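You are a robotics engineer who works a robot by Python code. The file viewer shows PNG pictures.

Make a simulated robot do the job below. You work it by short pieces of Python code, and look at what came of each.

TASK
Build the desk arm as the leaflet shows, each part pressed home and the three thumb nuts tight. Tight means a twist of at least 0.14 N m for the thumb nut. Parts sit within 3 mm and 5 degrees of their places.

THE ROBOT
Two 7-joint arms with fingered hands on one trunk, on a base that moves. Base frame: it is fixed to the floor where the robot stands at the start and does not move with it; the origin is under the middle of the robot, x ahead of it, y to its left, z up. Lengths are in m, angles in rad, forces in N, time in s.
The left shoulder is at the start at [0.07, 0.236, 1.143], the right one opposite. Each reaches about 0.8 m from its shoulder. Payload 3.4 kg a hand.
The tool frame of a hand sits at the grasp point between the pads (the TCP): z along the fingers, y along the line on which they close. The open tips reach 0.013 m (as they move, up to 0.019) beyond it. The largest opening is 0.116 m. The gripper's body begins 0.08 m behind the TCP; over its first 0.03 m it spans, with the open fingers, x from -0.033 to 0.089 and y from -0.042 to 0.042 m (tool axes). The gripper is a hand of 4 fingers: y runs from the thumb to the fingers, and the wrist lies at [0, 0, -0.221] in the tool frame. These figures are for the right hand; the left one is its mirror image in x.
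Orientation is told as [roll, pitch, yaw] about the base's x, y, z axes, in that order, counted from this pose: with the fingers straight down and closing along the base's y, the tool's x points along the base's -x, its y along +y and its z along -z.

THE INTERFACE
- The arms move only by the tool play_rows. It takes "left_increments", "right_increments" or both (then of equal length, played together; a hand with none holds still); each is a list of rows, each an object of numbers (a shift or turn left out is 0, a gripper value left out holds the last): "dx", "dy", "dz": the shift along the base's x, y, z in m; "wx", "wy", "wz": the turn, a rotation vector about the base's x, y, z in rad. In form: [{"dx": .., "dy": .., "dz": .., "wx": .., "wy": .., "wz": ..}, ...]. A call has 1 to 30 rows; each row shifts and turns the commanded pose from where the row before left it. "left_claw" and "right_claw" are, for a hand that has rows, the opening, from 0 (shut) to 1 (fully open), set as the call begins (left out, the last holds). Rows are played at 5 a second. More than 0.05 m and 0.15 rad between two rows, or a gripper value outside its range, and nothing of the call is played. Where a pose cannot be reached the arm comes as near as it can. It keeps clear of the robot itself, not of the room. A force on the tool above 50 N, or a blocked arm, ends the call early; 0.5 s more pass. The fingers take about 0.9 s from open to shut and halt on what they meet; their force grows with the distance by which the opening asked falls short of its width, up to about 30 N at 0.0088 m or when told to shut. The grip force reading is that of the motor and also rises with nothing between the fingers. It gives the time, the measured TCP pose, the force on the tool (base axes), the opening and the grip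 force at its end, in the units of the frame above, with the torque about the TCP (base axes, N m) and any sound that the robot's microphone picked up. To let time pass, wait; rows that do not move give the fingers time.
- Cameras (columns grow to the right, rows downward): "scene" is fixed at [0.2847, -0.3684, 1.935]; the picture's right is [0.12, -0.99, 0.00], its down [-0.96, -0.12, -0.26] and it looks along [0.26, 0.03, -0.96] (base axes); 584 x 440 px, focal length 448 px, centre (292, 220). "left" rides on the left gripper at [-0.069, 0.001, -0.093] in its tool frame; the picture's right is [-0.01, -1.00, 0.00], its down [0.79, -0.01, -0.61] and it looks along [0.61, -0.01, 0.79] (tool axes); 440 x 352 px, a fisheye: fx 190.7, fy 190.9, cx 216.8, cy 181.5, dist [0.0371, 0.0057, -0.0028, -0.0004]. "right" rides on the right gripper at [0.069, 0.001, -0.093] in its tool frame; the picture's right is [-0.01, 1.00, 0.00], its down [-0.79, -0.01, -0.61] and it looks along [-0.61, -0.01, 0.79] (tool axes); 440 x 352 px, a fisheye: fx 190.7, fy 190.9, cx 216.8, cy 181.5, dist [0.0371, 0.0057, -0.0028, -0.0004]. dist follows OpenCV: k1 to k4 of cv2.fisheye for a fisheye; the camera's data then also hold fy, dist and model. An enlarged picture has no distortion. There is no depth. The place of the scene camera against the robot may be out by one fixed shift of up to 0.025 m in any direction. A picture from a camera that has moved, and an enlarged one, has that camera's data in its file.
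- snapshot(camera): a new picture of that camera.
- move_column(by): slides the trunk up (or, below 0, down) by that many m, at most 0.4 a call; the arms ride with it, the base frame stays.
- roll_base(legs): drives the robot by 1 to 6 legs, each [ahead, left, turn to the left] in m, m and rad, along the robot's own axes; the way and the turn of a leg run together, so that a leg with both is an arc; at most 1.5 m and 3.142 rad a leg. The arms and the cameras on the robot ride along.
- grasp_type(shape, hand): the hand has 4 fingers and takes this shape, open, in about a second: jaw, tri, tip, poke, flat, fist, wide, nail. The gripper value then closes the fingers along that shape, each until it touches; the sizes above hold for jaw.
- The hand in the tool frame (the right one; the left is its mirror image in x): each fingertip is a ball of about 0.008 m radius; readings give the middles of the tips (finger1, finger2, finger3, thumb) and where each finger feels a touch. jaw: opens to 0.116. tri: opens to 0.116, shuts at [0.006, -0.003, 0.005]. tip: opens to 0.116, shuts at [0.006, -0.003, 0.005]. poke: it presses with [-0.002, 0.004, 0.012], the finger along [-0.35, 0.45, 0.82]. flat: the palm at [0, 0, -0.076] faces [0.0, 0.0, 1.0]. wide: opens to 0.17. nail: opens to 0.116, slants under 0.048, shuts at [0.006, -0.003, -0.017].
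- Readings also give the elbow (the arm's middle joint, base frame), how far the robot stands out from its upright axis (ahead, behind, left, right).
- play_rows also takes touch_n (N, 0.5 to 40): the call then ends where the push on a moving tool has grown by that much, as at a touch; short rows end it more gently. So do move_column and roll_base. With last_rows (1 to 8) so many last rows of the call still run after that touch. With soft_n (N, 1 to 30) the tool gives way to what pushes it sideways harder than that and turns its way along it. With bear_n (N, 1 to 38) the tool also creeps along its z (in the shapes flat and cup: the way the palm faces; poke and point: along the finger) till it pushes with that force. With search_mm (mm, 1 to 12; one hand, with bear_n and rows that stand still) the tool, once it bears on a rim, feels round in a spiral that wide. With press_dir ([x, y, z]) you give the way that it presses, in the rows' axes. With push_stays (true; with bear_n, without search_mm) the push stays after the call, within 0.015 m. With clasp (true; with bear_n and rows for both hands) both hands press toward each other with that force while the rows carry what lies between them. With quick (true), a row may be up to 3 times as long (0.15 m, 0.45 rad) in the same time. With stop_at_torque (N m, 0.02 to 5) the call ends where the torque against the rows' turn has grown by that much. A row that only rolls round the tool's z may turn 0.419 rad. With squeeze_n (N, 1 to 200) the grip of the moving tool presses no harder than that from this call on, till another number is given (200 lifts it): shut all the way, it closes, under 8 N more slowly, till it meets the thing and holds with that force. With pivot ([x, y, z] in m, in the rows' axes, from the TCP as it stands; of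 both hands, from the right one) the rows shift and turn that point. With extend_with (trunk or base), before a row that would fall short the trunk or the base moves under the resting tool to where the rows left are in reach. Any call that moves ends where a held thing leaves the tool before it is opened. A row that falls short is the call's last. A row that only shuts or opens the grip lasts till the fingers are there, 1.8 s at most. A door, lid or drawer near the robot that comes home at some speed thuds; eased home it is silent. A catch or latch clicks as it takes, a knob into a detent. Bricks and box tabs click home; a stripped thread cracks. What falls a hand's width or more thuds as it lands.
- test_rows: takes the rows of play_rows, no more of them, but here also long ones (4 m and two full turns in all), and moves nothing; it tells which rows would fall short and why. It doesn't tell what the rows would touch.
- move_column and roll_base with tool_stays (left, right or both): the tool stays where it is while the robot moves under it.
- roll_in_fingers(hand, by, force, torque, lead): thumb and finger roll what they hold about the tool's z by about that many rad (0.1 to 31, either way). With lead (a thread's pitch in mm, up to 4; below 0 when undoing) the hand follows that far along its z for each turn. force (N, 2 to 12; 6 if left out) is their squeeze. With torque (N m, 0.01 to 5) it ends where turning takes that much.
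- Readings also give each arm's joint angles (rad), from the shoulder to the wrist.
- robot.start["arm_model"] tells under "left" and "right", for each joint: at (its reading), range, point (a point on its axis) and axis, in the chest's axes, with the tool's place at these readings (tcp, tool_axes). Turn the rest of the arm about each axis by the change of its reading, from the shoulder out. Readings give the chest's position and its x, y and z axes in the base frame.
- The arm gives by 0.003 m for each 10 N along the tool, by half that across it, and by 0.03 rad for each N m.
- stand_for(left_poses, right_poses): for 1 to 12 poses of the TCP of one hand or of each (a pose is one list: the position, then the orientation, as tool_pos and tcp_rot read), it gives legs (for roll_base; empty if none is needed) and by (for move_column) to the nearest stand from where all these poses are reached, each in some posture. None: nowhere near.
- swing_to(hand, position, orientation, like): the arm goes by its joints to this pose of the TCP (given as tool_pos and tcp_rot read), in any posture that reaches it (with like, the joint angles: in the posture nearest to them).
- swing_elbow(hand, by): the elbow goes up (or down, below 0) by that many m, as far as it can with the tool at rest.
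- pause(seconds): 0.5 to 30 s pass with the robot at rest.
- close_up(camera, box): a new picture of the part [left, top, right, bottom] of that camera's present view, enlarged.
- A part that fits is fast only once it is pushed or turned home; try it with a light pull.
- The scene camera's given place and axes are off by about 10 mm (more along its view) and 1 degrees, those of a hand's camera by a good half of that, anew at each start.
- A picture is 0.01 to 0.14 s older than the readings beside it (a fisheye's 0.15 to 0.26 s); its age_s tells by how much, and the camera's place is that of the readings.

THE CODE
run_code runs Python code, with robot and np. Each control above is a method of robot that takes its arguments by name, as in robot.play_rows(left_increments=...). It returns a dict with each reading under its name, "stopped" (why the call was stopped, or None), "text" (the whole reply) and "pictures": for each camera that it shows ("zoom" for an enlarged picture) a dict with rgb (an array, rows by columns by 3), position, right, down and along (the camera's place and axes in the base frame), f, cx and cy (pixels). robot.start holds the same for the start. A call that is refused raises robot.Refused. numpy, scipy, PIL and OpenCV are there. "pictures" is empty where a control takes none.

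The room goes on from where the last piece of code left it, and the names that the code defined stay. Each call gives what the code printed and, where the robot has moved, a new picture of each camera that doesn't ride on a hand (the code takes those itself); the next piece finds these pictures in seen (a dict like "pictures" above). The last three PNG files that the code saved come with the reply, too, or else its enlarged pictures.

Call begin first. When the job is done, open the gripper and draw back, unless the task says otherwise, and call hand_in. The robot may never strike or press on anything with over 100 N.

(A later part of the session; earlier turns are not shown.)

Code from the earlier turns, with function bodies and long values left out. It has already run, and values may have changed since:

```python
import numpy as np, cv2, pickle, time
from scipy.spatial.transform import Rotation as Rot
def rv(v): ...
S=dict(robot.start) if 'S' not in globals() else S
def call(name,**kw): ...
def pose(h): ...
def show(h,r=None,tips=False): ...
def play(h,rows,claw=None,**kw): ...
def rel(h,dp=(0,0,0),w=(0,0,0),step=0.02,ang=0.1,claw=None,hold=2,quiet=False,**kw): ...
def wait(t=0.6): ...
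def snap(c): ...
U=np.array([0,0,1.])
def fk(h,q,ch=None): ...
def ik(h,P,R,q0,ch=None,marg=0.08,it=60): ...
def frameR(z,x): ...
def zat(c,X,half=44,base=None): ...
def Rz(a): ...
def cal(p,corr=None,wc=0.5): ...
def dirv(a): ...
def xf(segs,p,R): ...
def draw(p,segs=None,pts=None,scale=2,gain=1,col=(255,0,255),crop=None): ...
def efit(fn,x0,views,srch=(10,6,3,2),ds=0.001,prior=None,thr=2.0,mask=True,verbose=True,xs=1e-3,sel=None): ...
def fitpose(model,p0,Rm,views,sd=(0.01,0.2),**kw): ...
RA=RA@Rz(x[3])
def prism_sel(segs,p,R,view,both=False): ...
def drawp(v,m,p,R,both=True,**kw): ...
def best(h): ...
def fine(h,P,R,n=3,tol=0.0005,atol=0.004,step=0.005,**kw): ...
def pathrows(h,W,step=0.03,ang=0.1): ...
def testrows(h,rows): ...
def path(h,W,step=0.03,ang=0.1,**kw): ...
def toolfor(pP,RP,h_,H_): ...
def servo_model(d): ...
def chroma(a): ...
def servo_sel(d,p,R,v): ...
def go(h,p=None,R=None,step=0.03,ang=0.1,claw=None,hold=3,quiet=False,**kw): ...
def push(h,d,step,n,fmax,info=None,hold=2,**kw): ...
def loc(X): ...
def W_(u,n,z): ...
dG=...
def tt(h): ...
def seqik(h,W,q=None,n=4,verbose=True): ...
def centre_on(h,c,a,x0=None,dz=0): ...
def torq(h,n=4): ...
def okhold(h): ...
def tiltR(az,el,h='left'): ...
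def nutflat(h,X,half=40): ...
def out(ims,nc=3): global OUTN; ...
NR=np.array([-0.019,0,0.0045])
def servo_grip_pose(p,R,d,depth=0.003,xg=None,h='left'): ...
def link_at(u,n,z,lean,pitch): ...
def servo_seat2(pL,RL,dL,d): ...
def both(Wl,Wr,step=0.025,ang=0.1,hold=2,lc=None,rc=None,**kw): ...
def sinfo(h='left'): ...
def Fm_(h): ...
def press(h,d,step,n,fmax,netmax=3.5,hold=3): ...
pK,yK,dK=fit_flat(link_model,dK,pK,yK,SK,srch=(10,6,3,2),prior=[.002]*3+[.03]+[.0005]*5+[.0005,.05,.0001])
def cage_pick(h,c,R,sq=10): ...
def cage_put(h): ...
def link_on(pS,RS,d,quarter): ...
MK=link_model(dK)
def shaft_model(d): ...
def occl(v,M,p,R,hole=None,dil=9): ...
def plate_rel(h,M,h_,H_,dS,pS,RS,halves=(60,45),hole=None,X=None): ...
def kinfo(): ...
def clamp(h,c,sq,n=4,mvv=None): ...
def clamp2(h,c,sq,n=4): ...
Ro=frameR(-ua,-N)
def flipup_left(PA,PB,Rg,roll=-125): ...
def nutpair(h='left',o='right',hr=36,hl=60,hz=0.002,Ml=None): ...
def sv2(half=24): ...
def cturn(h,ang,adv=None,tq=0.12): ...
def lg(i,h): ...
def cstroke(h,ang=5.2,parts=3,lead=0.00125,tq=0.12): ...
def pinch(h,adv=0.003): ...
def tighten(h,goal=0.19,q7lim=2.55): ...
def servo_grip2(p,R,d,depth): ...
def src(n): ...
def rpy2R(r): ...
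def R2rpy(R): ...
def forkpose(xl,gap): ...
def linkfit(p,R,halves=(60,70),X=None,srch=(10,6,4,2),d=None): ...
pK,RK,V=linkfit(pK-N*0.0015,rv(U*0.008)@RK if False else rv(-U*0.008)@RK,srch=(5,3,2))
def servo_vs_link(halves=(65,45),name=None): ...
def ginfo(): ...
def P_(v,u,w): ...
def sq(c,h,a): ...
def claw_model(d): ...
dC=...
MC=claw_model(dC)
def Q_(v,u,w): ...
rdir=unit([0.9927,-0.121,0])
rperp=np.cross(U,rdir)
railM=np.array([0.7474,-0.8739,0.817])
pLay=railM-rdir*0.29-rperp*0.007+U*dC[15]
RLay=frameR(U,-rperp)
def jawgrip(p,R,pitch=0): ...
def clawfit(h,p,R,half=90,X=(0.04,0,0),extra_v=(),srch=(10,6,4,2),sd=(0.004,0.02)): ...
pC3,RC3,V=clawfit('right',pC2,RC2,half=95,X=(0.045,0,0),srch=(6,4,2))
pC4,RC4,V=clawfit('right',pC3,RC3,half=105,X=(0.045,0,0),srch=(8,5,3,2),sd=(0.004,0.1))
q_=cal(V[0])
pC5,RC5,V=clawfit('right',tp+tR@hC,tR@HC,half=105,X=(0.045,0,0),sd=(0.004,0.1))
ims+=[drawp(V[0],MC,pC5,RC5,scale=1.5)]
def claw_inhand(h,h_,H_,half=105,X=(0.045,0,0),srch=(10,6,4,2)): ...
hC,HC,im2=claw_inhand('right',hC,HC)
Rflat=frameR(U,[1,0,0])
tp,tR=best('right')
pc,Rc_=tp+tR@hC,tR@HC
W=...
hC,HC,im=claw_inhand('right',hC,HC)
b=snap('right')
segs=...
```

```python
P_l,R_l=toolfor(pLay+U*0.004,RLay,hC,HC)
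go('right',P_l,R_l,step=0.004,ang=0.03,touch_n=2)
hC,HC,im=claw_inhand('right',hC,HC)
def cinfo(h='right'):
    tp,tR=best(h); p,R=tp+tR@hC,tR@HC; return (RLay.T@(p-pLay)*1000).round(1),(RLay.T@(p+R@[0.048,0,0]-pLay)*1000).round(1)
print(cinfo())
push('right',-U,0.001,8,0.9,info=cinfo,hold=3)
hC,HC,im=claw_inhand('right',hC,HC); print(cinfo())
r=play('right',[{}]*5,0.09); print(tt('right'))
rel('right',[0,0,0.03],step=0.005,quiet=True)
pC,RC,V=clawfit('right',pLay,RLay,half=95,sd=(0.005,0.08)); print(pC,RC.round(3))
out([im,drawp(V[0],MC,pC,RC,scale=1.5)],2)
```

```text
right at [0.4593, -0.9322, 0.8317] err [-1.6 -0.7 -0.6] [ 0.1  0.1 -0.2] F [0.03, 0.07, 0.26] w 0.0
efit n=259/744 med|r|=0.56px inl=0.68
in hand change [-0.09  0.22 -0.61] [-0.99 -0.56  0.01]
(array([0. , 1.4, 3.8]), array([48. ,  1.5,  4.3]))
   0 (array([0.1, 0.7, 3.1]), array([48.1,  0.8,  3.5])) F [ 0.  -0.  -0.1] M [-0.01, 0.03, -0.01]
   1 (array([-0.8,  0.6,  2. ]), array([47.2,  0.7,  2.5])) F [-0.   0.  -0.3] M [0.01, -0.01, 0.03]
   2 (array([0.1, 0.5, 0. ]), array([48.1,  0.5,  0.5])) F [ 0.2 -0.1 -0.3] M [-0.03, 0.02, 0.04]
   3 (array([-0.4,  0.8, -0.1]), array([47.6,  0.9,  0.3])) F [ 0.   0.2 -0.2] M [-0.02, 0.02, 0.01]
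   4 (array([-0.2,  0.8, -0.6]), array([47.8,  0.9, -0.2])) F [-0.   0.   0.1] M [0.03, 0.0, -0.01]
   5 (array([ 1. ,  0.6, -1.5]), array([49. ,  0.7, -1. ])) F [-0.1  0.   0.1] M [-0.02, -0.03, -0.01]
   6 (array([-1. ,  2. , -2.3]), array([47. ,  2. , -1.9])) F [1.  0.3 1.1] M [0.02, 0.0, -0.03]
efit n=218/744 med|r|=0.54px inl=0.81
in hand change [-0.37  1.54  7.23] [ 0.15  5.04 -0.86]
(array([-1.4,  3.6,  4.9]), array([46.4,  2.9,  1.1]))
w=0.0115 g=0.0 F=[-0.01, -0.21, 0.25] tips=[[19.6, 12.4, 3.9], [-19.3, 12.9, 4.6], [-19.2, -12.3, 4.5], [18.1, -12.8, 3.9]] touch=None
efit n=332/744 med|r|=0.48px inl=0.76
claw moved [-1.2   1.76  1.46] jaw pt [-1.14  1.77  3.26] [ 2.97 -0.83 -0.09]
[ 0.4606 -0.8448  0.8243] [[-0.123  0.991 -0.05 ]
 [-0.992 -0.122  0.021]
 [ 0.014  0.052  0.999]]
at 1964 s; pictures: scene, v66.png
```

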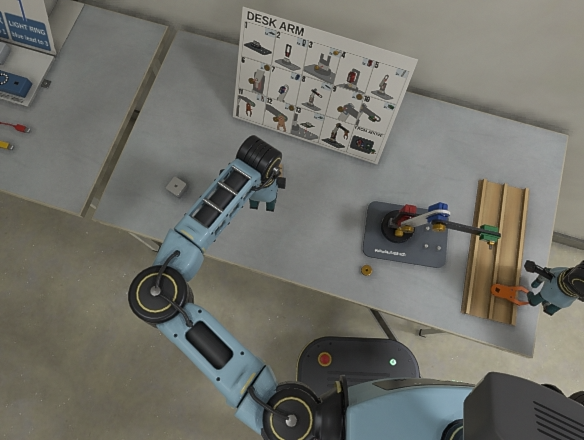

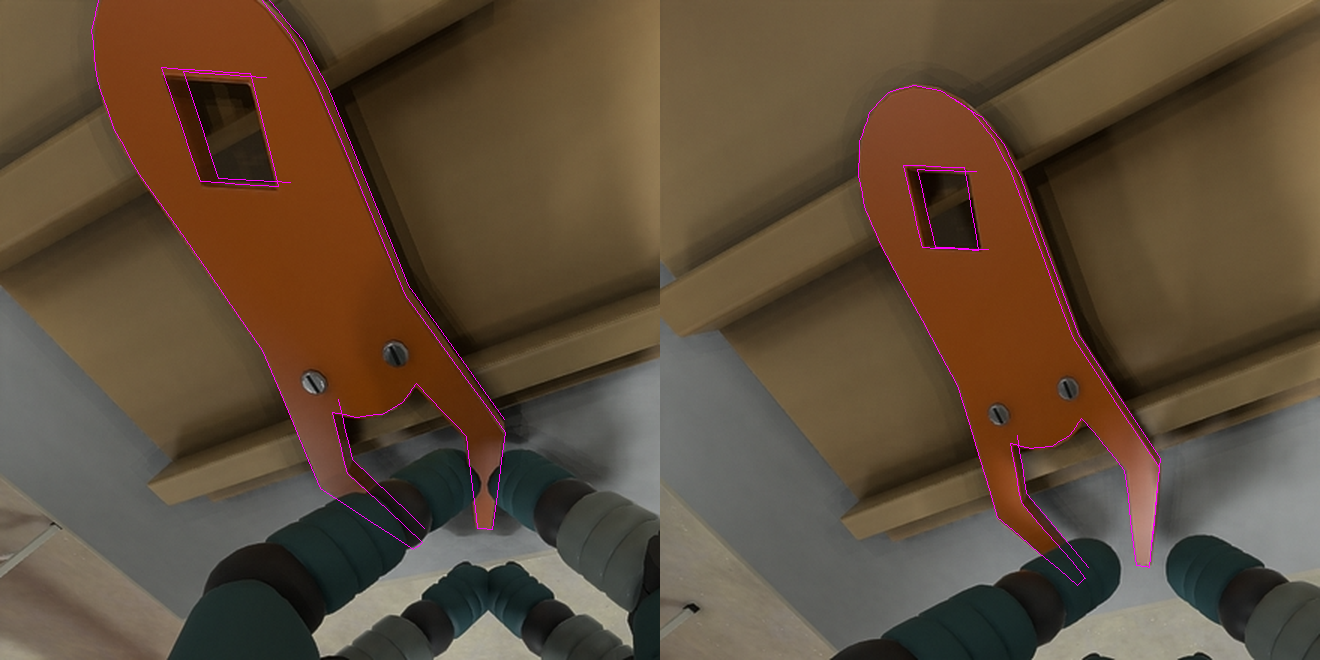

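```python
tp,tR=pose('right')
r=path('right',[(tp+[0,0,0.06],tR),(np.array([0.52,-1.0,0.96]),tR)])
b=snap('right'); q_=cal(b)
segs=[]
for y_ in np.arange(-3.0,-0.9,0.5):
    for x_ in np.arange(-1,1.0,0.25): segs.append([[x_,y_,0],[x_+0.25,y_,0]])
for x_ in np.arange(-1,1.01,0.5):
    for y_ in np.arange(-3.0,-1.0,0.25): segs.append([[x_,y_,0],[x_,y_+0.25,0]])
out([draw(b,np.array(segs),scale=3.5)],1)
```

```text
right p=[0.5182, -0.9977, 0.9596] rpy=[0.001, -0.071, -2.007] F=[-0.2, 0.0, 0.3] M=[0.04, 0.0, -0.02] w=0.0116 g=0.0
   q [1.831, 1.593, -1.859, 2.051, 1.511, -1.606, 0.972] elbow [0.2467, -1.1122, 1.1858]
at 1966 s; pictures: scene, v67.png
```

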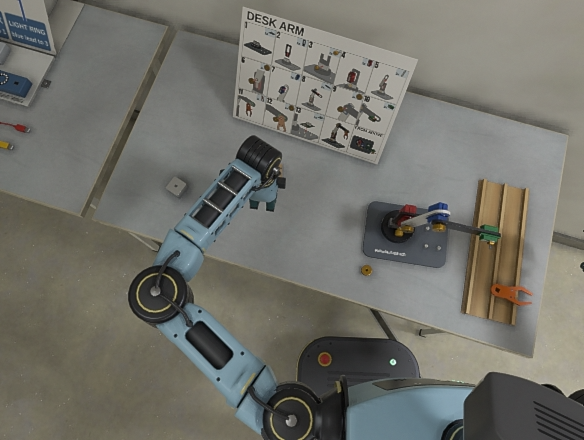

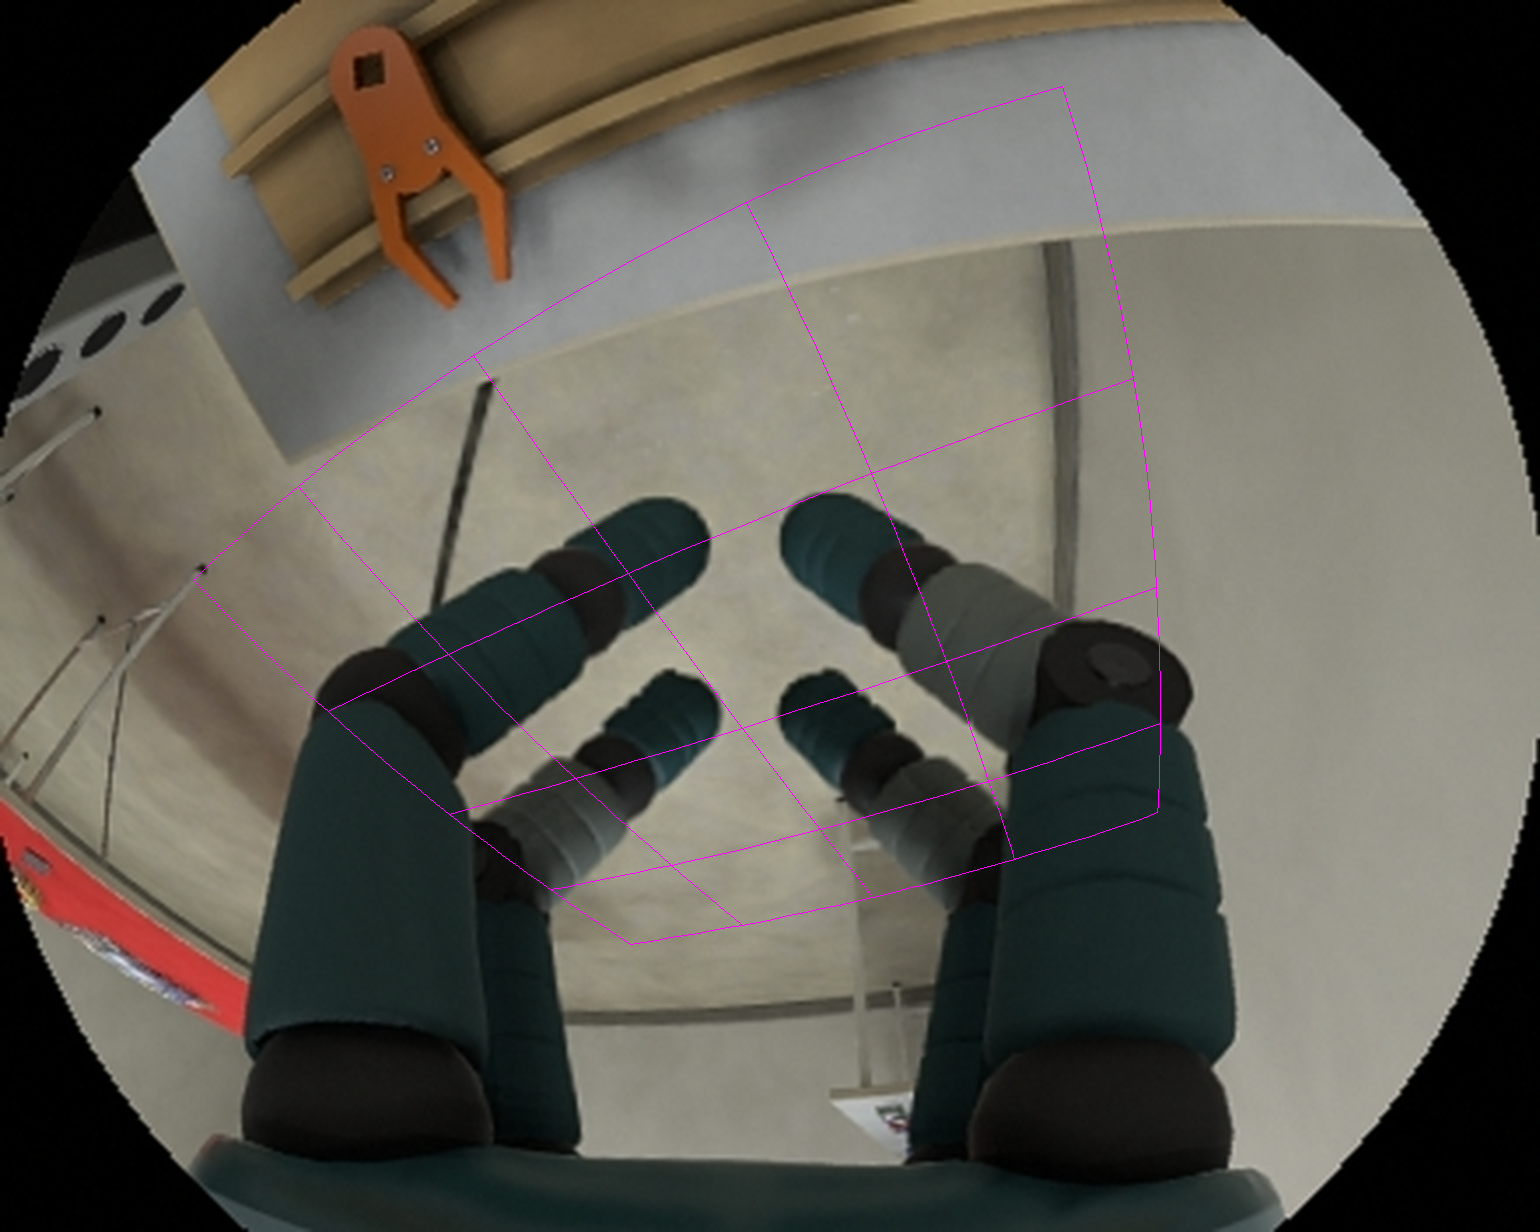

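```python
r=call('roll_base',legs=[[-0.22,0,0],[0,0,-0.11],[0,-0.32,0]]); print(r['stopped'],S['robot x, y, heading'])
show('left'); show('right')
rx,ry,_=S['robot x, y, heading']
qa=np.array(S['right_joint angles']); qb,e=ik('right',np.array([rx+0.51,ry-0.33,1.06]),Ro,[1.19,1.02,-1.37,0.83,-0.1,1.75,1.33]); print(qb,e)
W=[fk('right',qa+(qb-qa)*t)[:2] for t in np.linspace(0,1,13)[1:]]
print(np.array([np.r_[w[0],w[1][:,2]] for w in W]).round(2))
r=path('right',W)
```

```text
None [-0.1128, -0.9507, -0.034]
left p=[0.4056, -0.6547, 0.9286] rpy=[0.004, -0.003, 1.433] F=[-0.6, 0.0, -0.4] M=[-0.01, 0.01, -0.04] w=0.0001 g=11.7
right p=[0.2443, -1.3806, 0.9589] rpy=[0.001, -0.071, -2.12] F=[0.4, 0.1, 0.6] M=[0.02, 0.0, -0.01] w=0.0116 g=0.1
[ 1.1915  0.9814 -1.376   0.8002 -0.107   1.7491  1.3339] 7.291342156734292e-06
[[ 0.33 -1.4   0.97  0.25 -0.09 -0.96]
 [ 0.4  -1.42  0.99  0.52 -0.12 -0.85]
 [ 0.47 -1.44  1.02  0.73 -0.13 -0.67]
 [ 0.52 -1.44  1.07  0.89 -0.08 -0.46]
 [ 0.55 -1.43  1.11  0.97  0.01 -0.24]
 [ 0.57 -1.41  1.14  0.99  0.16 -0.06]
 [ 0.57 -1.38  1.16  0.94  0.34  0.07]
 [ 0.55 -1.35  1.16  0.84  0.53  0.15]
 [ 0.53 -1.32  1.15  0.69  0.71  0.16]
 [ 0.49 -1.3   1.13  0.5   0.86  0.12]
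 [ 0.45 -1.28  1.09  0.28  0.96  0.06]
 [ 0.4  -1.28  1.06  0.05  1.    0.  ]]
right p=[0.3982, -1.2804, 1.0602] rpy=[1.574, 0.0, -0.044] F=[-0.4, -0.5, -0.7] M=[0.02, 0.02, -0.03] w=0.0116 g=0.1
   q [1.36, 1.0, -1.728, 0.836, 0.093, 1.73, 1.239] elbow [0.1061, -1.4117, 1.1556]
at 1980 s; pictures: scene
```

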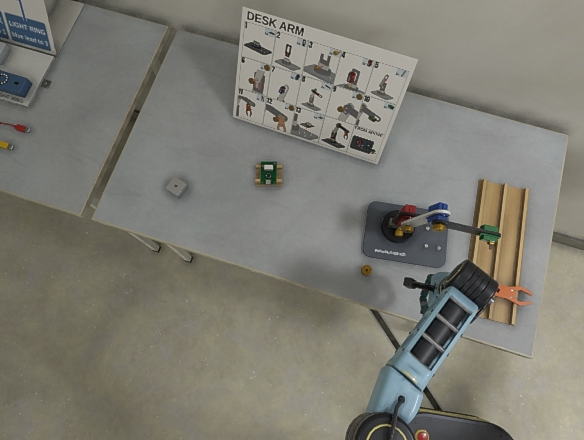

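```python
def clawgrip(p,R,x0=0.0245):
    Rg_=frameR(-R[:,2],R[:,0]); return p+R@[x0,0,-dC[15]/2]-Rg_@NR,Rg_
RC=frameR(U,RC[:,0]); pC=np.r_[pC[:2],0.823]
Pc,Rcg=clawgrip(pC,RC)
W=[(np.array([0.41,-0.85,0.92]),Rcg),(Pc+U*0.06,Rcg)]; seqik('left',W)
r=path('left',W,claw=0.42,step=0.025)
pC1,RC1,V=clawfit('left',pC,RC,half=75,sd=(0.005,0.05)); ims=[drawp(V[0],MC,pC1,RC1,scale=1.7)]; print(pC1,RC1.round(3))
Pc,Rcg=clawgrip(pC1,frameR(U,RC1[:,0]))
go('left',Pc+U*0.016,Rcg,step=0.01); fine('left',Pc+U*0.016,Rcg)
pC2,RC2,V=clawfit('left',pC1,RC1,half=95,sd=(0.005,0.05)); ims+=[drawp(V[0],MC,pC2,RC2,scale=1.7)]; print(pC2,RC2.round(3))
out(ims,2)
```

```text
[ 0.41 -0.85  0.92] z [-0. -0. -1.] q [ 1.52  0.52 -1.67  1.47 -1.6   1.45  0.87] e0.0000 wr [ 0.41 -0.85  1.14] el [ 0.22 -0.61  1.18]
[ 0.455 -0.888  0.885] z [-0. -0. -1.] q [ 1.45  0.26 -1.68  1.07 -1.61  1.39  0.73] e0.0000 wr [ 0.46 -0.89  1.11] el [ 0.24 -0.68  1.16]
left p=[0.4545, -0.8885, 0.8846] rpy=[0.001, -0.001, 1.451] F=[-0.2, 0.1, 1.0] M=[0.03, -0.03, -0.03] w=0.0475 g=0.1
   q [1.463, 0.278, -1.693, 1.096, -1.597, 1.388, 0.744] elbow [0.2336, -0.6811, 1.1615]
efit n=338/744 med|r|=0.33px inl=0.79
claw moved [-0.02  1.36  2.22] jaw pt [-0.09  1.05 -0.09] [-0.29  1.88 -0.24]
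[ 0.4619 -0.8449  0.8252] [[-0.127  0.992  0.001]
 [-0.991 -0.127 -0.033]
 [-0.033 -0.005  0.999]]
left at [0.4565, -0.8892, 0.8411] err [-0.1  1.1  1.7] [0.2 0.3 0.5] F [0.22, -0.21, -0.25] w 0.0475
fine err mm [-0.1   0.75  0.33] deg [0.09 0.05 0.41] F [-0.55, -0.19, 0.13]
efit n=329/744 med|r|=0.35px inl=0.80
claw moved [ 0.39 -0.32 -2.22] jaw pt [ 0.56 -0.9  -1.01] [-0.18 -1.05 -0.48]
[ 0.4616 -0.8452  0.823 ] [[-0.135  0.991  0.006]
 [-0.991 -0.135 -0.015]
 [-0.014 -0.008  1.   ]]
at 1987 s; pictures: scene, v68.png
```

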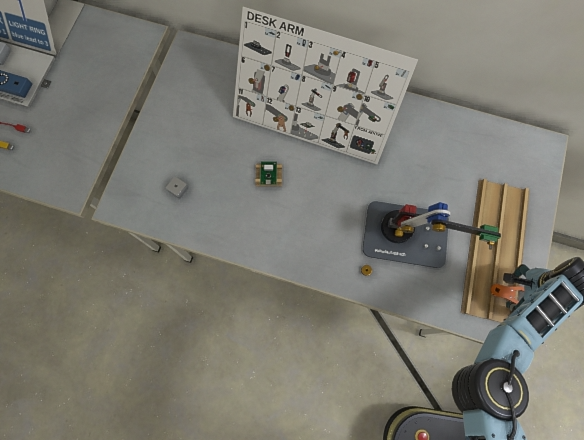

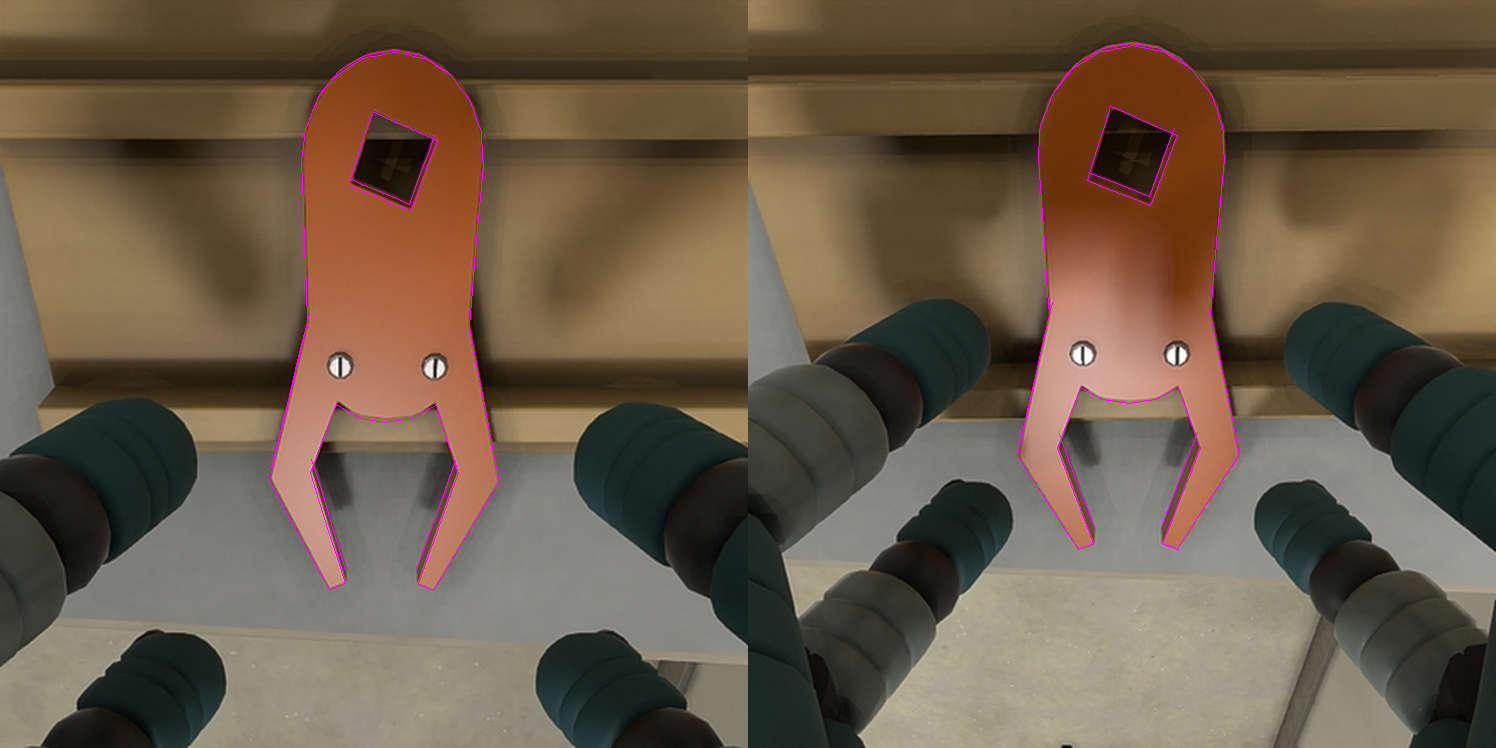

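```python
pC2[2]=0.8229; RC2=frameR(U,RC2[:,0])
Pc,Rcg=clawgrip(pC2,RC2,0.025)
go('left',Pc+U*0.0008,Rcg,step=0.004,touch_n=2.5); fine('left',Pc,Rcg)
pC3,RC3,V=clawfit('left',pC2,RC2,half=100,srch=(6,4,2))
tp,tR=best('left'); print('tips in claw frame',((tp+np.array(S['left_fingertips'])@tR.T-pC3)@RC3*1000).round(1).tolist())
for c_,s_,n_ in [(0.36,6,4),(0.26,6,4),(0.0,6,6),(0.0,12,4),(0.0,22,4)]:
    r=play('left',[{}]*n_,c_,squeeze_n=s_); print(tt('left'))
tp,tR=best('left'); hC,HC=tR.T@(pC3-tp),tR.T@RC3
hC,HC,im=claw_inhand('left',hC,HC,half=100,X=(0.035,0,0))
rel('left',[0,0,0.012],step=0.004,quiet=True)
hC,HC,im2=claw_inhand('left',hC,HC,half=100,X=(0.035,0,0)); print(tt('left')); print(hC*1000,HC.round(3))
out([im,im2],2)
```

```text
left at [0.4551, -0.8877, 0.8262] err [ 0.5 -1.1 -0.9] [ 0.1 -0.   0. ] F [0.06, -0.04, 0.14] w 0.0475
fine err mm [ 0.74 -0.24 -0.36] deg [ 0.05 -0.   -0.15] F [-0.07, -0.17, -0.09]
efit n=330/744 med|r|=0.33px inl=0.82
claw moved [-0.24  0.07 -1.06] jaw pt [-0.25  0.09 -1.16] [0.08 0.1  0.01]
tips in claw frame [[24.7, -32.7, -2.2], [63.3, -32.4, -1.4], [62.8, 31.6, -1.9], [26.7, 31.5, -1.7]]
w=0.0404 g=0.0 F=[0.05, -0.16, 0.04] tips=[[-18.9, 27.8, 4.8], [19.3, 28.3, 4.9], [19.2, -30.6, 5.0], [-17.9, -29.2, 5.2]] touch=None
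w=0.0365 g=4.2 F=[-0.11, -0.12, 0.16] tips=[[-18.5, 22.4, 4.8], [18.8, 26.7, 3.8], [18.8, -27.7, 5.1], [-17.9, -23.8, 2.6]] touch=[[-0.0175, 0.0155, 0.005], [0.016, 0.0211, 0.0049], [0.0156, -0.0222, 0.0052], [-0.0155, -0.0169, 0.0032]]
w=0.0359 g=5.3 F=[-0.18, -0.15, -0.19] tips=[[-18.8, 22.3, 2.3], [18.8, 26.7, 3.8], [18.3, -27.3, 4.4], [-18.3, -23.7, 4.1]] touch=[[-0.0171, 0.0162, 0.0043], [0.0163, 0.0206, 0.0045], [0.0161, -0.022, 0.0042], [-0.0159, -0.0174, 0.0037]]
w=0.0349 g=8.1 F=[-0.12, -0.1, -0.2] tips=[[-18.8, 22.3, 2.3], [18.8, 26.7, 3.8], [19.2, -26.9, 4.2], [-18.3, -22.3, 4.5]] touch=[[-0.0174, 0.0158, 0.0026], [0.0154, 0.0209, 0.0033], [0.0156, -0.0224, 0.0035], [-0.0173, -0.0166, 0.0041]]
w=0.0348 g=15.3 F=[0.1, 0.17, -0.03] tips=[[-18.8, 21.4, 2.9], [18.7, 27.1, 2.9], [19.1, -27.1, 3.4], [-17.8, -22.5, 3.4]] touch=[[-0.0163, 0.016, 0.0031], [0.0174, 0.0202, 0.0043], [0.0169, -0.0221, 0.0038], [-0.0178, -0.0151, 0.0029]]
efit n=294/744 med|r|=0.23px inl=0.78
in hand change [-2.09 -0.4   1.31] [ 0.56 -0.32 -0.31]
efit n=309/744 med|r|=0.27px inl=0.87
in hand change [0.02 0.03 0.43] [ 0.42  0.32 -0.07]
w=0.0348 g=15.6 F=[0.37, -0.02, -0.03] tips=[[-18.8, 21.4, 2.9], [18.7, 27.1, 2.9], [19.1, -27.1, 3.4], [-17.8, -22.5, 3.4]] touch=[[-0.017, 0.0162, 0.0038], [0.0175, 0.0213, 0.0041], [0.0171, -0.0215, 0.0045], [-0.0178, -0.016, 0.0023]]
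[-46.9405  -0.13     1.2024] [[ 1.     0.008  0.003]
 [ 0.008 -1.     0.018]
 [ 0.003 -0.018 -1.   ]]
at 1999 s; pictures: scene, v69.png
```

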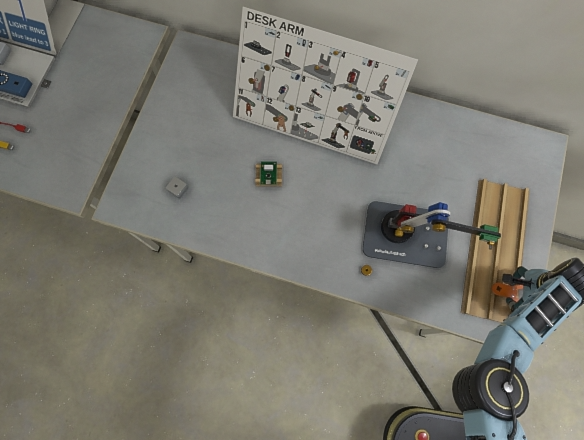

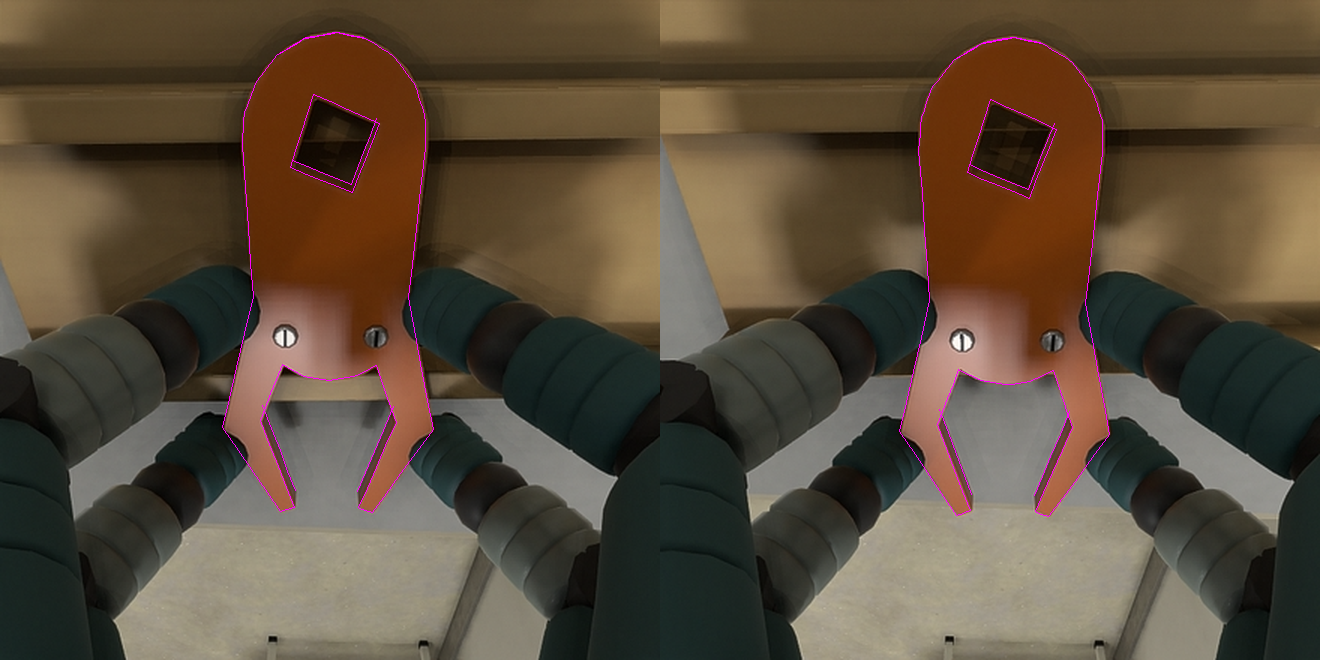

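```python
pGs,RGs_=servo_seat2(pK,RK,dK,dG)
def claw_on(pS,RS): return pS+RS@[0,0,0.0005+dC[15]],RS@Rz(-np.pi/2-dC[14])
pCs,RCs=claw_on(pGs,RGs_); Pt,Rt_=toolfor(pCs,RCs,hC,HC); print(loc(pCs),loc(Pt),Pt,(RA.T@RCs).round(2))
rel('left',[0,0,0.06],step=0.012,quiet=True)
PA=np.array([0.36,-0.70,0.92]); PB=np.array([0.40,-0.78,0.97])
qa=seqik('left',[(np.array([0.40,-0.83,0.92]),Rcg),(PA,Rcg)],n=8)
qb,e=ik('left',PB,Rt_,[0.45,0.9,-1.19,1.9,1.9,0.9,0.3]); print(qb,e)
W=[(np.array([0.40,-0.83,0.92]),Rcg),(PA,Rcg)]+[fk('left',qa+(qb-qa)*t)[:2] for t in np.linspace(0,1,13)[1:]]
print(np.array([np.r_[w[0],w[1][:,2]] for w in W]).round(2)); print(testrows('left',pathrows('left',W))[:250])
```

```text
[156.8 -63.3 166.8] [163.1 -62.6 120.2] [ 0.5249 -0.7556  0.9625] [[ 0.13  0.99 -0.01]
 [ 0.04 -0.01 -1.  ]
 [-0.99  0.13 -0.04]]
[ 0.4  -0.83  0.92] z [-0. -0. -1.] q [ 1.54  0.61 -1.68  1.56 -1.59  1.45  0.85] e0.0000 wr [ 0.4  -0.83  1.14] el [ 0.21 -0.59  1.18]
[ 0.36 -0.7   0.92] z [-0. -0. -1.] q [ 1.56  1.05 -1.7   1.83 -1.61  1.44  0.68] e0.0000 wr [ 0.36 -0.7   1.14] el [ 0.13 -0.5   1.18]
[ 0.3156  0.9727 -1.0963  2.1889  2.1529  1.1229  0.3157] 1.0500657123112709e-06
[[ 0.4  -0.83  0.92 -0.   -0.   -1.  ]
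 [ 0.36 -0.7   0.92 -0.   -0.   -1.  ]
 [ 0.29 -0.77  0.91 -0.27 -0.25 -0.93]
 [ 0.23 -0.82  0.93 -0.49 -0.47 -0.73]
 [ 0.18 -0.87  0.98 -0.64 -0.63 -0.44]
 [ 0.16 -0.9   1.04 -0.68 -0.73 -0.08]
 [ 0.16 -0.91  1.1  -0.6  -0.75  0.27]
 [ 0.19 -0.91  1.15 -0.42 -0.71  0.57]
 [ 0.23 -0.89  1.18 -0.15 -0.61  0.78]
 [ 0.29 -0.87  1.19  0.17 -0.48  0.86]
 [ 0.34 -0.84  1.17  0.48 -0.33  0.81]
 [ 0.38 -0.81  1.12  0.75 -0.2   0.64]
 [ 0.4  -0.79  1.05  0.93 -0.09  0.36]
 [ 0.4  -0.78  0.97  1.   -0.03  0.04]]
every row is in reach
left fingertips at the last pose, as now bent (base frame): [[0.404, -0.756, 0.985], [0.406, -0.756, 0.947], [0.404, -0.808, 0.954], [0.402, -0.799, 0.99]]
at 2000 s; pictures: scene
```

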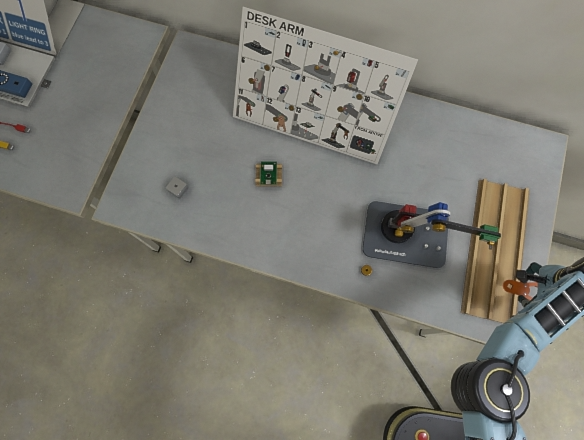

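```python
r=path('left',W,step=0.02,ang=0.08)
hC,HC,im=claw_inhand('left',hC,HC,half=100,X=(0.035,0,0)); print(tt('left')); out([im],1)
```

```text
left p=[0.4008, -0.7783, 0.9699] rpy=[-1.857, -1.43, 1.819] F=[-0.6, 0.1, -0.1] M=[0.02, 0.01, -0.03] w=0.0347 g=15.8
   q [0.421, 1.009, -1.211, 2.194, 2.173, 1.169, 0.358] elbow [0.0502, -0.5034, 1.0409]
efit n=288/744 med|r|=0.17px inl=0.99
in hand change [-1.34  0.63 -0.19] [-1.01  0.32 -0.39]
w=0.0347 g=15.8 F=None tips=[[-18.8, 21.4, 2.9], [18.9, 24.3, 4.1], [19.1, -27.1, 3.4], [-17.8, -22.5, 3.4]] touch=[[-0.0163, 0.0168, 0.0025], [0.0165, 0.0215, 0.0044], [0.0173, -0.0207, 0.0037], [-0.0179, -0.017, 0.0034]]
at 2017 s; pictures: scene, v70.png
```

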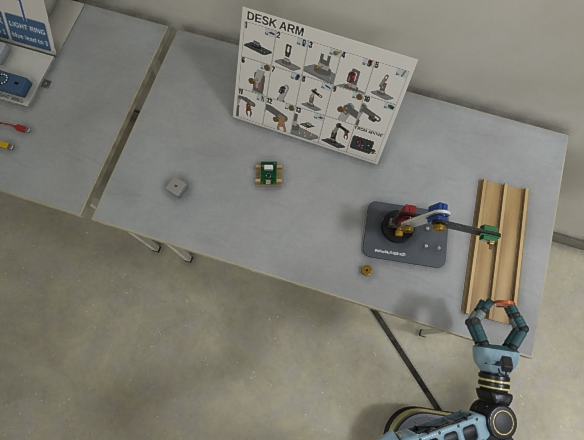

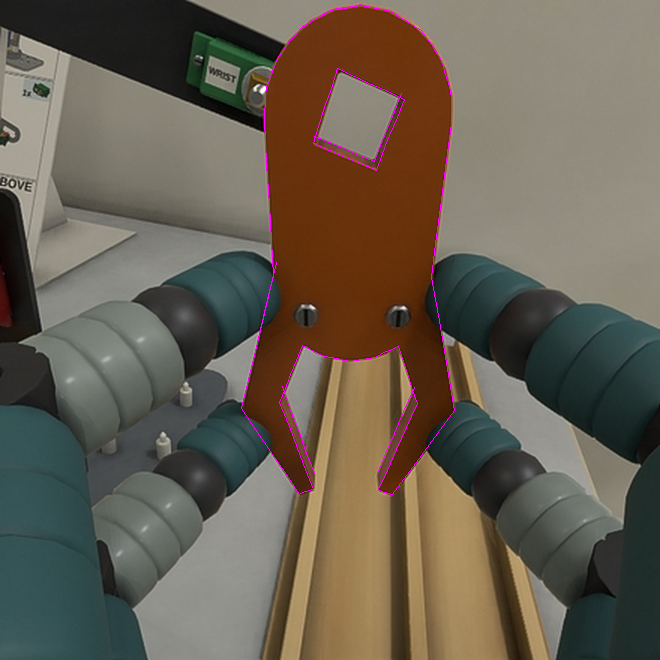

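```python
Pt,Rt_=toolfor(pCs,RCs,hC,HC)
r=path('left',[(np.array([0.445,-0.785,0.94]),Rt_)])
r=call('roll_base',legs=[[0.135,0.235,0.0]],tool_stays='left'); print(r['stopped'],S['robot x, y, heading'])
show('left'); print(S['left_joint angles']); show('right')
r=path('right',[(W_(245,-10,185),Ro)],claw=0.0)
pK,RK,V=linkfit(pK,RK,halves=(70,45),srch=(12,8,4,2))
out([drawp(v,MK,pK,RK,gain=1.5,scale=1.8) for v in V],2)
```

```text
left p=[0.4439, -0.7858, 0.9389] rpy=[-1.771, -1.431, 1.71] F=[-0.2, -0.1, -0.8] M=[0.0, 0.0, -0.02] w=0.0348 g=15.8
   q [0.492, 0.897, -1.232, 1.972, 2.166, 1.063, 0.433] elbow [0.0738, -0.5239, 1.0235]
None [0.0284, -0.7189, -0.028]
left p=[0.443, -0.7815, 0.9385] rpy=[-1.765, -1.43, 1.714] F=[0.1, -0.4, 0.1] M=[0.0, -0.02, -0.02] w=0.0344 g=15.4
[0.346, 0.19, -1.482, 1.824, 1.911, 1.487, 0.051]
right p=[0.5408, -1.0439, 1.0595] rpy=[1.573, 0.001, -0.04] F=[-0.2, 0.3, -0.2] M=[-0.03, 0.0, 0.01] w=0.0116 g=0.0
right p=[0.5736, -0.8411, 1.0287] rpy=[1.57, -0.001, -0.045] F=[-0.2, 1.1, 0.9] M=[0.0, 0.01, 0.02] w=0.0 g=27.9
   q [1.351, 0.817, -1.74, 1.22, 0.129, 1.161, 1.173] elbow [0.2862, -1.1414, 1.1371]
efit n=914/1912 med|r|=0.77px inl=0.66
[ 38.6 -45.3 193.7] window [150.7 -44.8 167.8] [[0.974, 0.225, 0.003], [0.005, -0.008, -1.0], [-0.225, 0.974, -0.008]]
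at 2027 s; pictures: scene, v71.png
```

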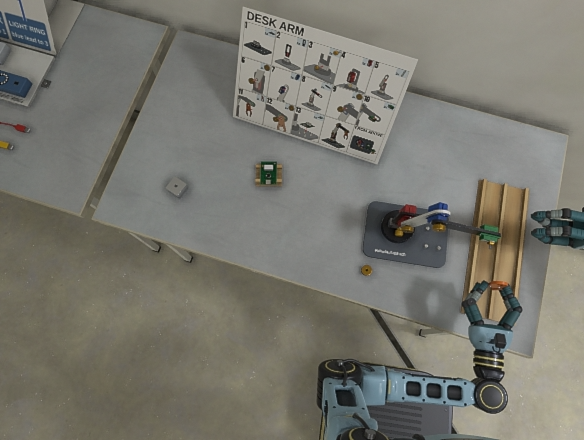

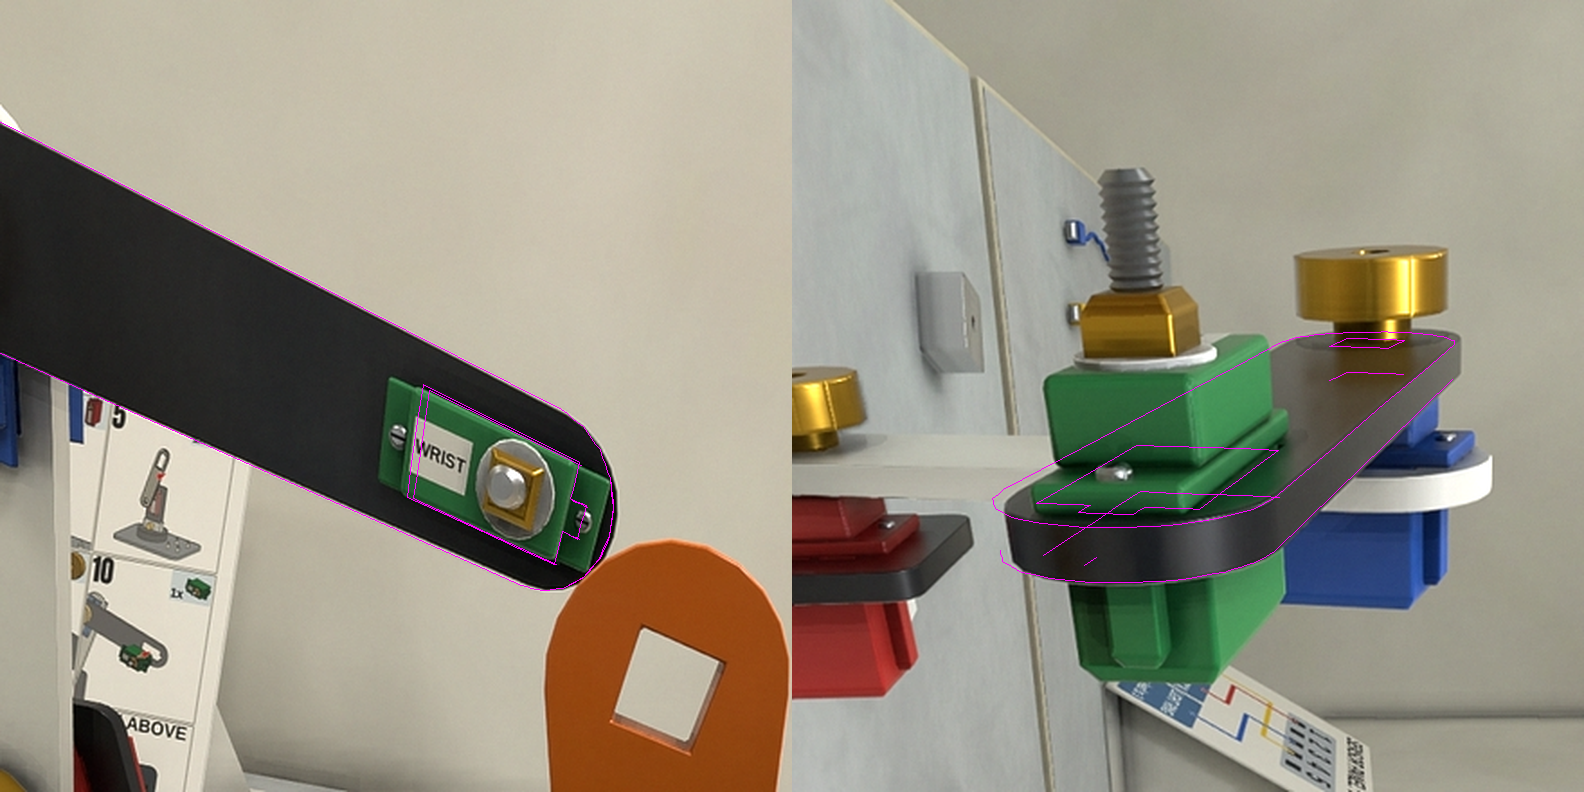

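```python
MKo=np.concatenate([MK[:22],MK[len(MK)//2:len(MK)//2+22]]); print(len(MK),(MK[:24,0,:2]*1000).round(0).tolist())
def wristfit(p,R,halves=(60,50),srch=(10,6,4,2),cams=('left','right'),rollsd=0.004):
    X=p+R@[0.115,0,0.005]; V=[zat(c_,X,h_) for c_,h_ in zip(cams,halves)]
    ps,Rs=servo_seat2(p,R,dK,dG); ms=xf(servo_model(dG),R.T@(ps-p),np.eye(3)); M_=np.concatenate([MKo,ms])
    sel=[]
    for v in V:
        a=list(prism_sel(MKo,p,R,v)); b_=[len(MKo)+i for i in servo_sel(dG,ps,Rs,v) if ms[i,:,2].min()>0.003 or (v['cam']=='right' and ms[i,:,2].max()<-0.012)]; sel.append(a+b_)
    f=lambda x: xf(M_,p+R@x[:3],R@rv(x[3:]))
    x=efit(f,np.zeros(6),V,prior=[0.004]*3+[rollsd,0.03,0.03],xs=np.r_[[1e-3]*3,[2e-2]*3],sel=sel,srch=srch)
    p,R=p+R@x[:3],R@rv(x[3:]); print('shaft',loc(servo_seat2(p,R,dK,dG)[0]),(RA.T@R).round(3).tolist())
    return p,R,[draw(v,xf(M_[s_],p,R),gain=1.5,scale=1.8) for v,s_ in zip(V,sel)]
RK=RK@rv([-0.035,0,0]); print((RA.T@RK).round(3))
pK,RK,ims=wristfit(pK,RK); out(ims,2)
```

```text
68 [[0.0, 16.0], [-5.0, 15.0], [-9.0, 13.0], [-13.0, 9.0], [-15.0, 5.0], [-16.0, 0.0], [-15.0, -5.0], [-13.0, -9.0], [-9.0, -13.0], [-5.0, -15.0], [-0.0, -16.0], [125.0, -16.0], [130.0, -15.0], [135.0, -13.0], [138.0, -9.0], [141.0, -5.0], [141.0, 0.0], [141.0, 5.0], [138.0, 9.0], [135.0, 13.0], [130.0, 15.0], [125.0, 16.0], [98.0, 9.0], [131.0, 9.0]]
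[[ 0.974  0.224  0.011]
 [ 0.005  0.027 -1.   ]
 [-0.225  0.974  0.026]]
efit n=689/2782 med|r|=0.62px inl=0.62
shaft [157.1 -55.8 166.5] [[0.974, 0.227, 0.008], [0.002, 0.026, -1.0], [-0.227, 0.974, 0.024]]
at 2027 s; pictures: v72.png
```

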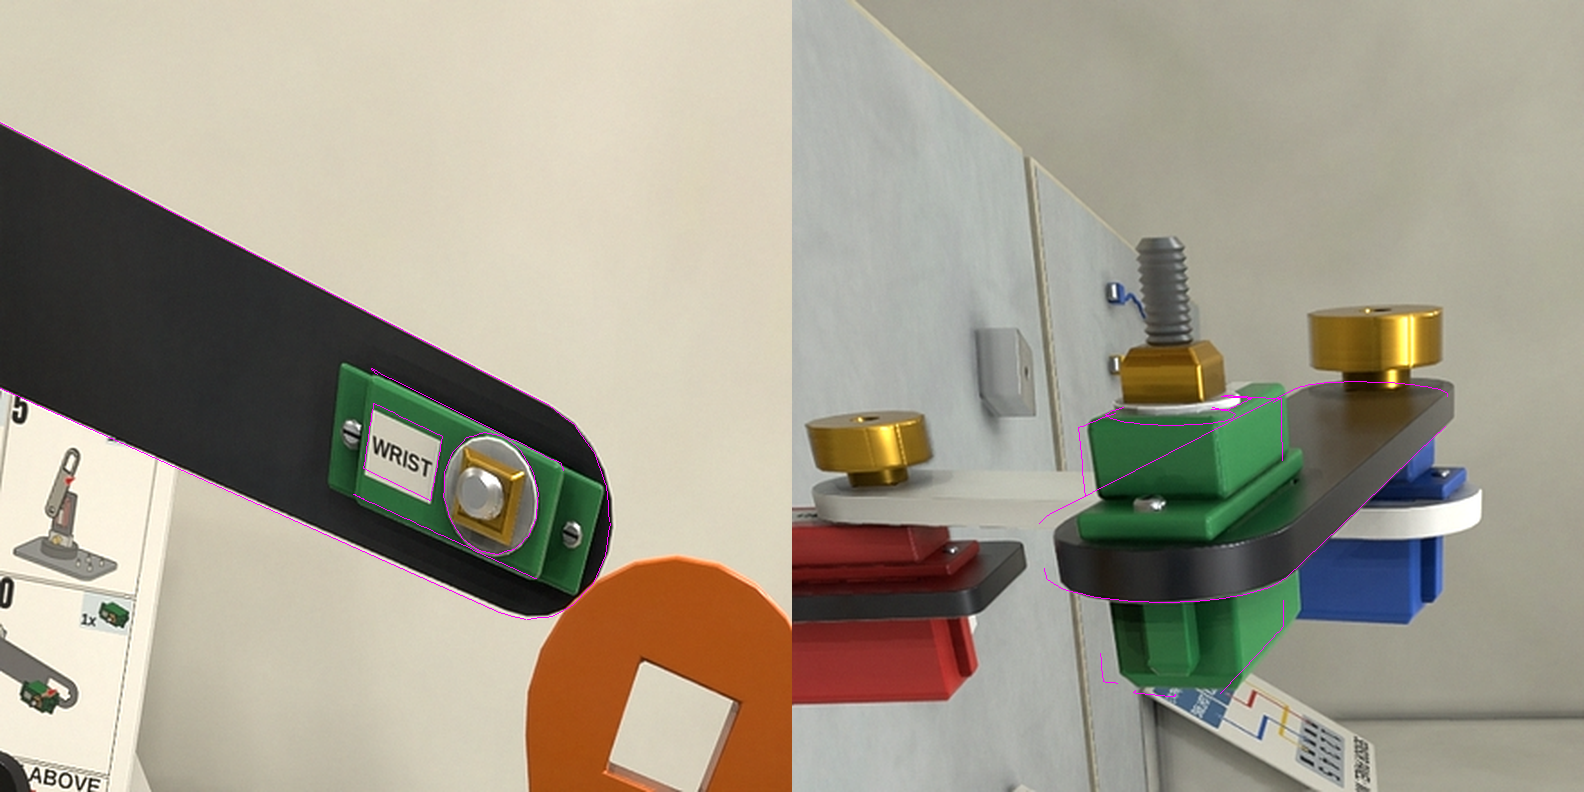

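```python
RK=RA@frameR([-0.005,-0.999,-0.044],[0.974,0.003,-0.226]); pK=W_(38.8,-45.4,194.2)
pK,RK,ims=wristfit(pK,RK,srch=(8,5,3,2))
Rf=frameR(-RK[:,0],RK[:,2])
r=path('right',[(forkpose(0.19,0.010),Rf)],claw=0.155,squeeze_n=15)
r=path('right',[(forkpose(0.120,0.006),Rf)],step=0.01,touch_n=3)
fine('right',forkpose(0.120,0.005),Rf); print(tt('right'))
pK,RK,ims2=wristfit(pK,RK,halves=(60,75),srch=(8,5,3,2))
out(ims+ims2,2)
```

```text
efit n=672/2782 med|r|=0.61px inl=0.70
shaft [156.9 -55.5 166.1] [[0.975, 0.221, -0.012], [-0.003, -0.043, -0.999], [-0.221, 0.974, -0.041]]
right p=[0.5805, -0.8257, 0.9928] rpy=[1.797, -0.043, -0.063] F=[-0.2, 0.7, 0.1] M=[0.0, 0.01, 0.02] w=0.0177 g=0.0
   q [1.133, 0.62, -1.634, 0.937, 0.267, 1.346, 0.974] elbow [0.3026, -1.1003, 1.0864]
right p=[0.5807, -0.7542, 1.0098] rpy=[1.799, -0.04, -0.05] F=[0.5, -0.3, -0.5] M=[-0.04, 0.01, 0.03] w=0.0177 g=0.0
   q [1.15, 0.545, -1.607, 1.04, 0.262, 1.175, 0.97] elbow [0.3125, -1.0797, 1.0856]
fine err mm [-0.21 -0.59  0.04] deg [ 0.29 -0.09  0.04] F [-0.18, 0.34, -0.16]
w=0.0177 g=0.0 F=[-0.18, 0.34, -0.16] tips=[[18.6, 17.2, 4.6], [-18.8, 17.1, 5.1], [-19.3, -16.7, 4.8], [19.0, -16.3, 4.5]] touch=None
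efit n=634/2784 med|r|=0.38px inl=0.79
shaft [157.  -56.6 166. ] [[0.974, 0.227, -0.002], [0.008, -0.044, -0.999], [-0.227, 0.973, -0.045]]
at 2036 s; pictures: scene, v73.png
```

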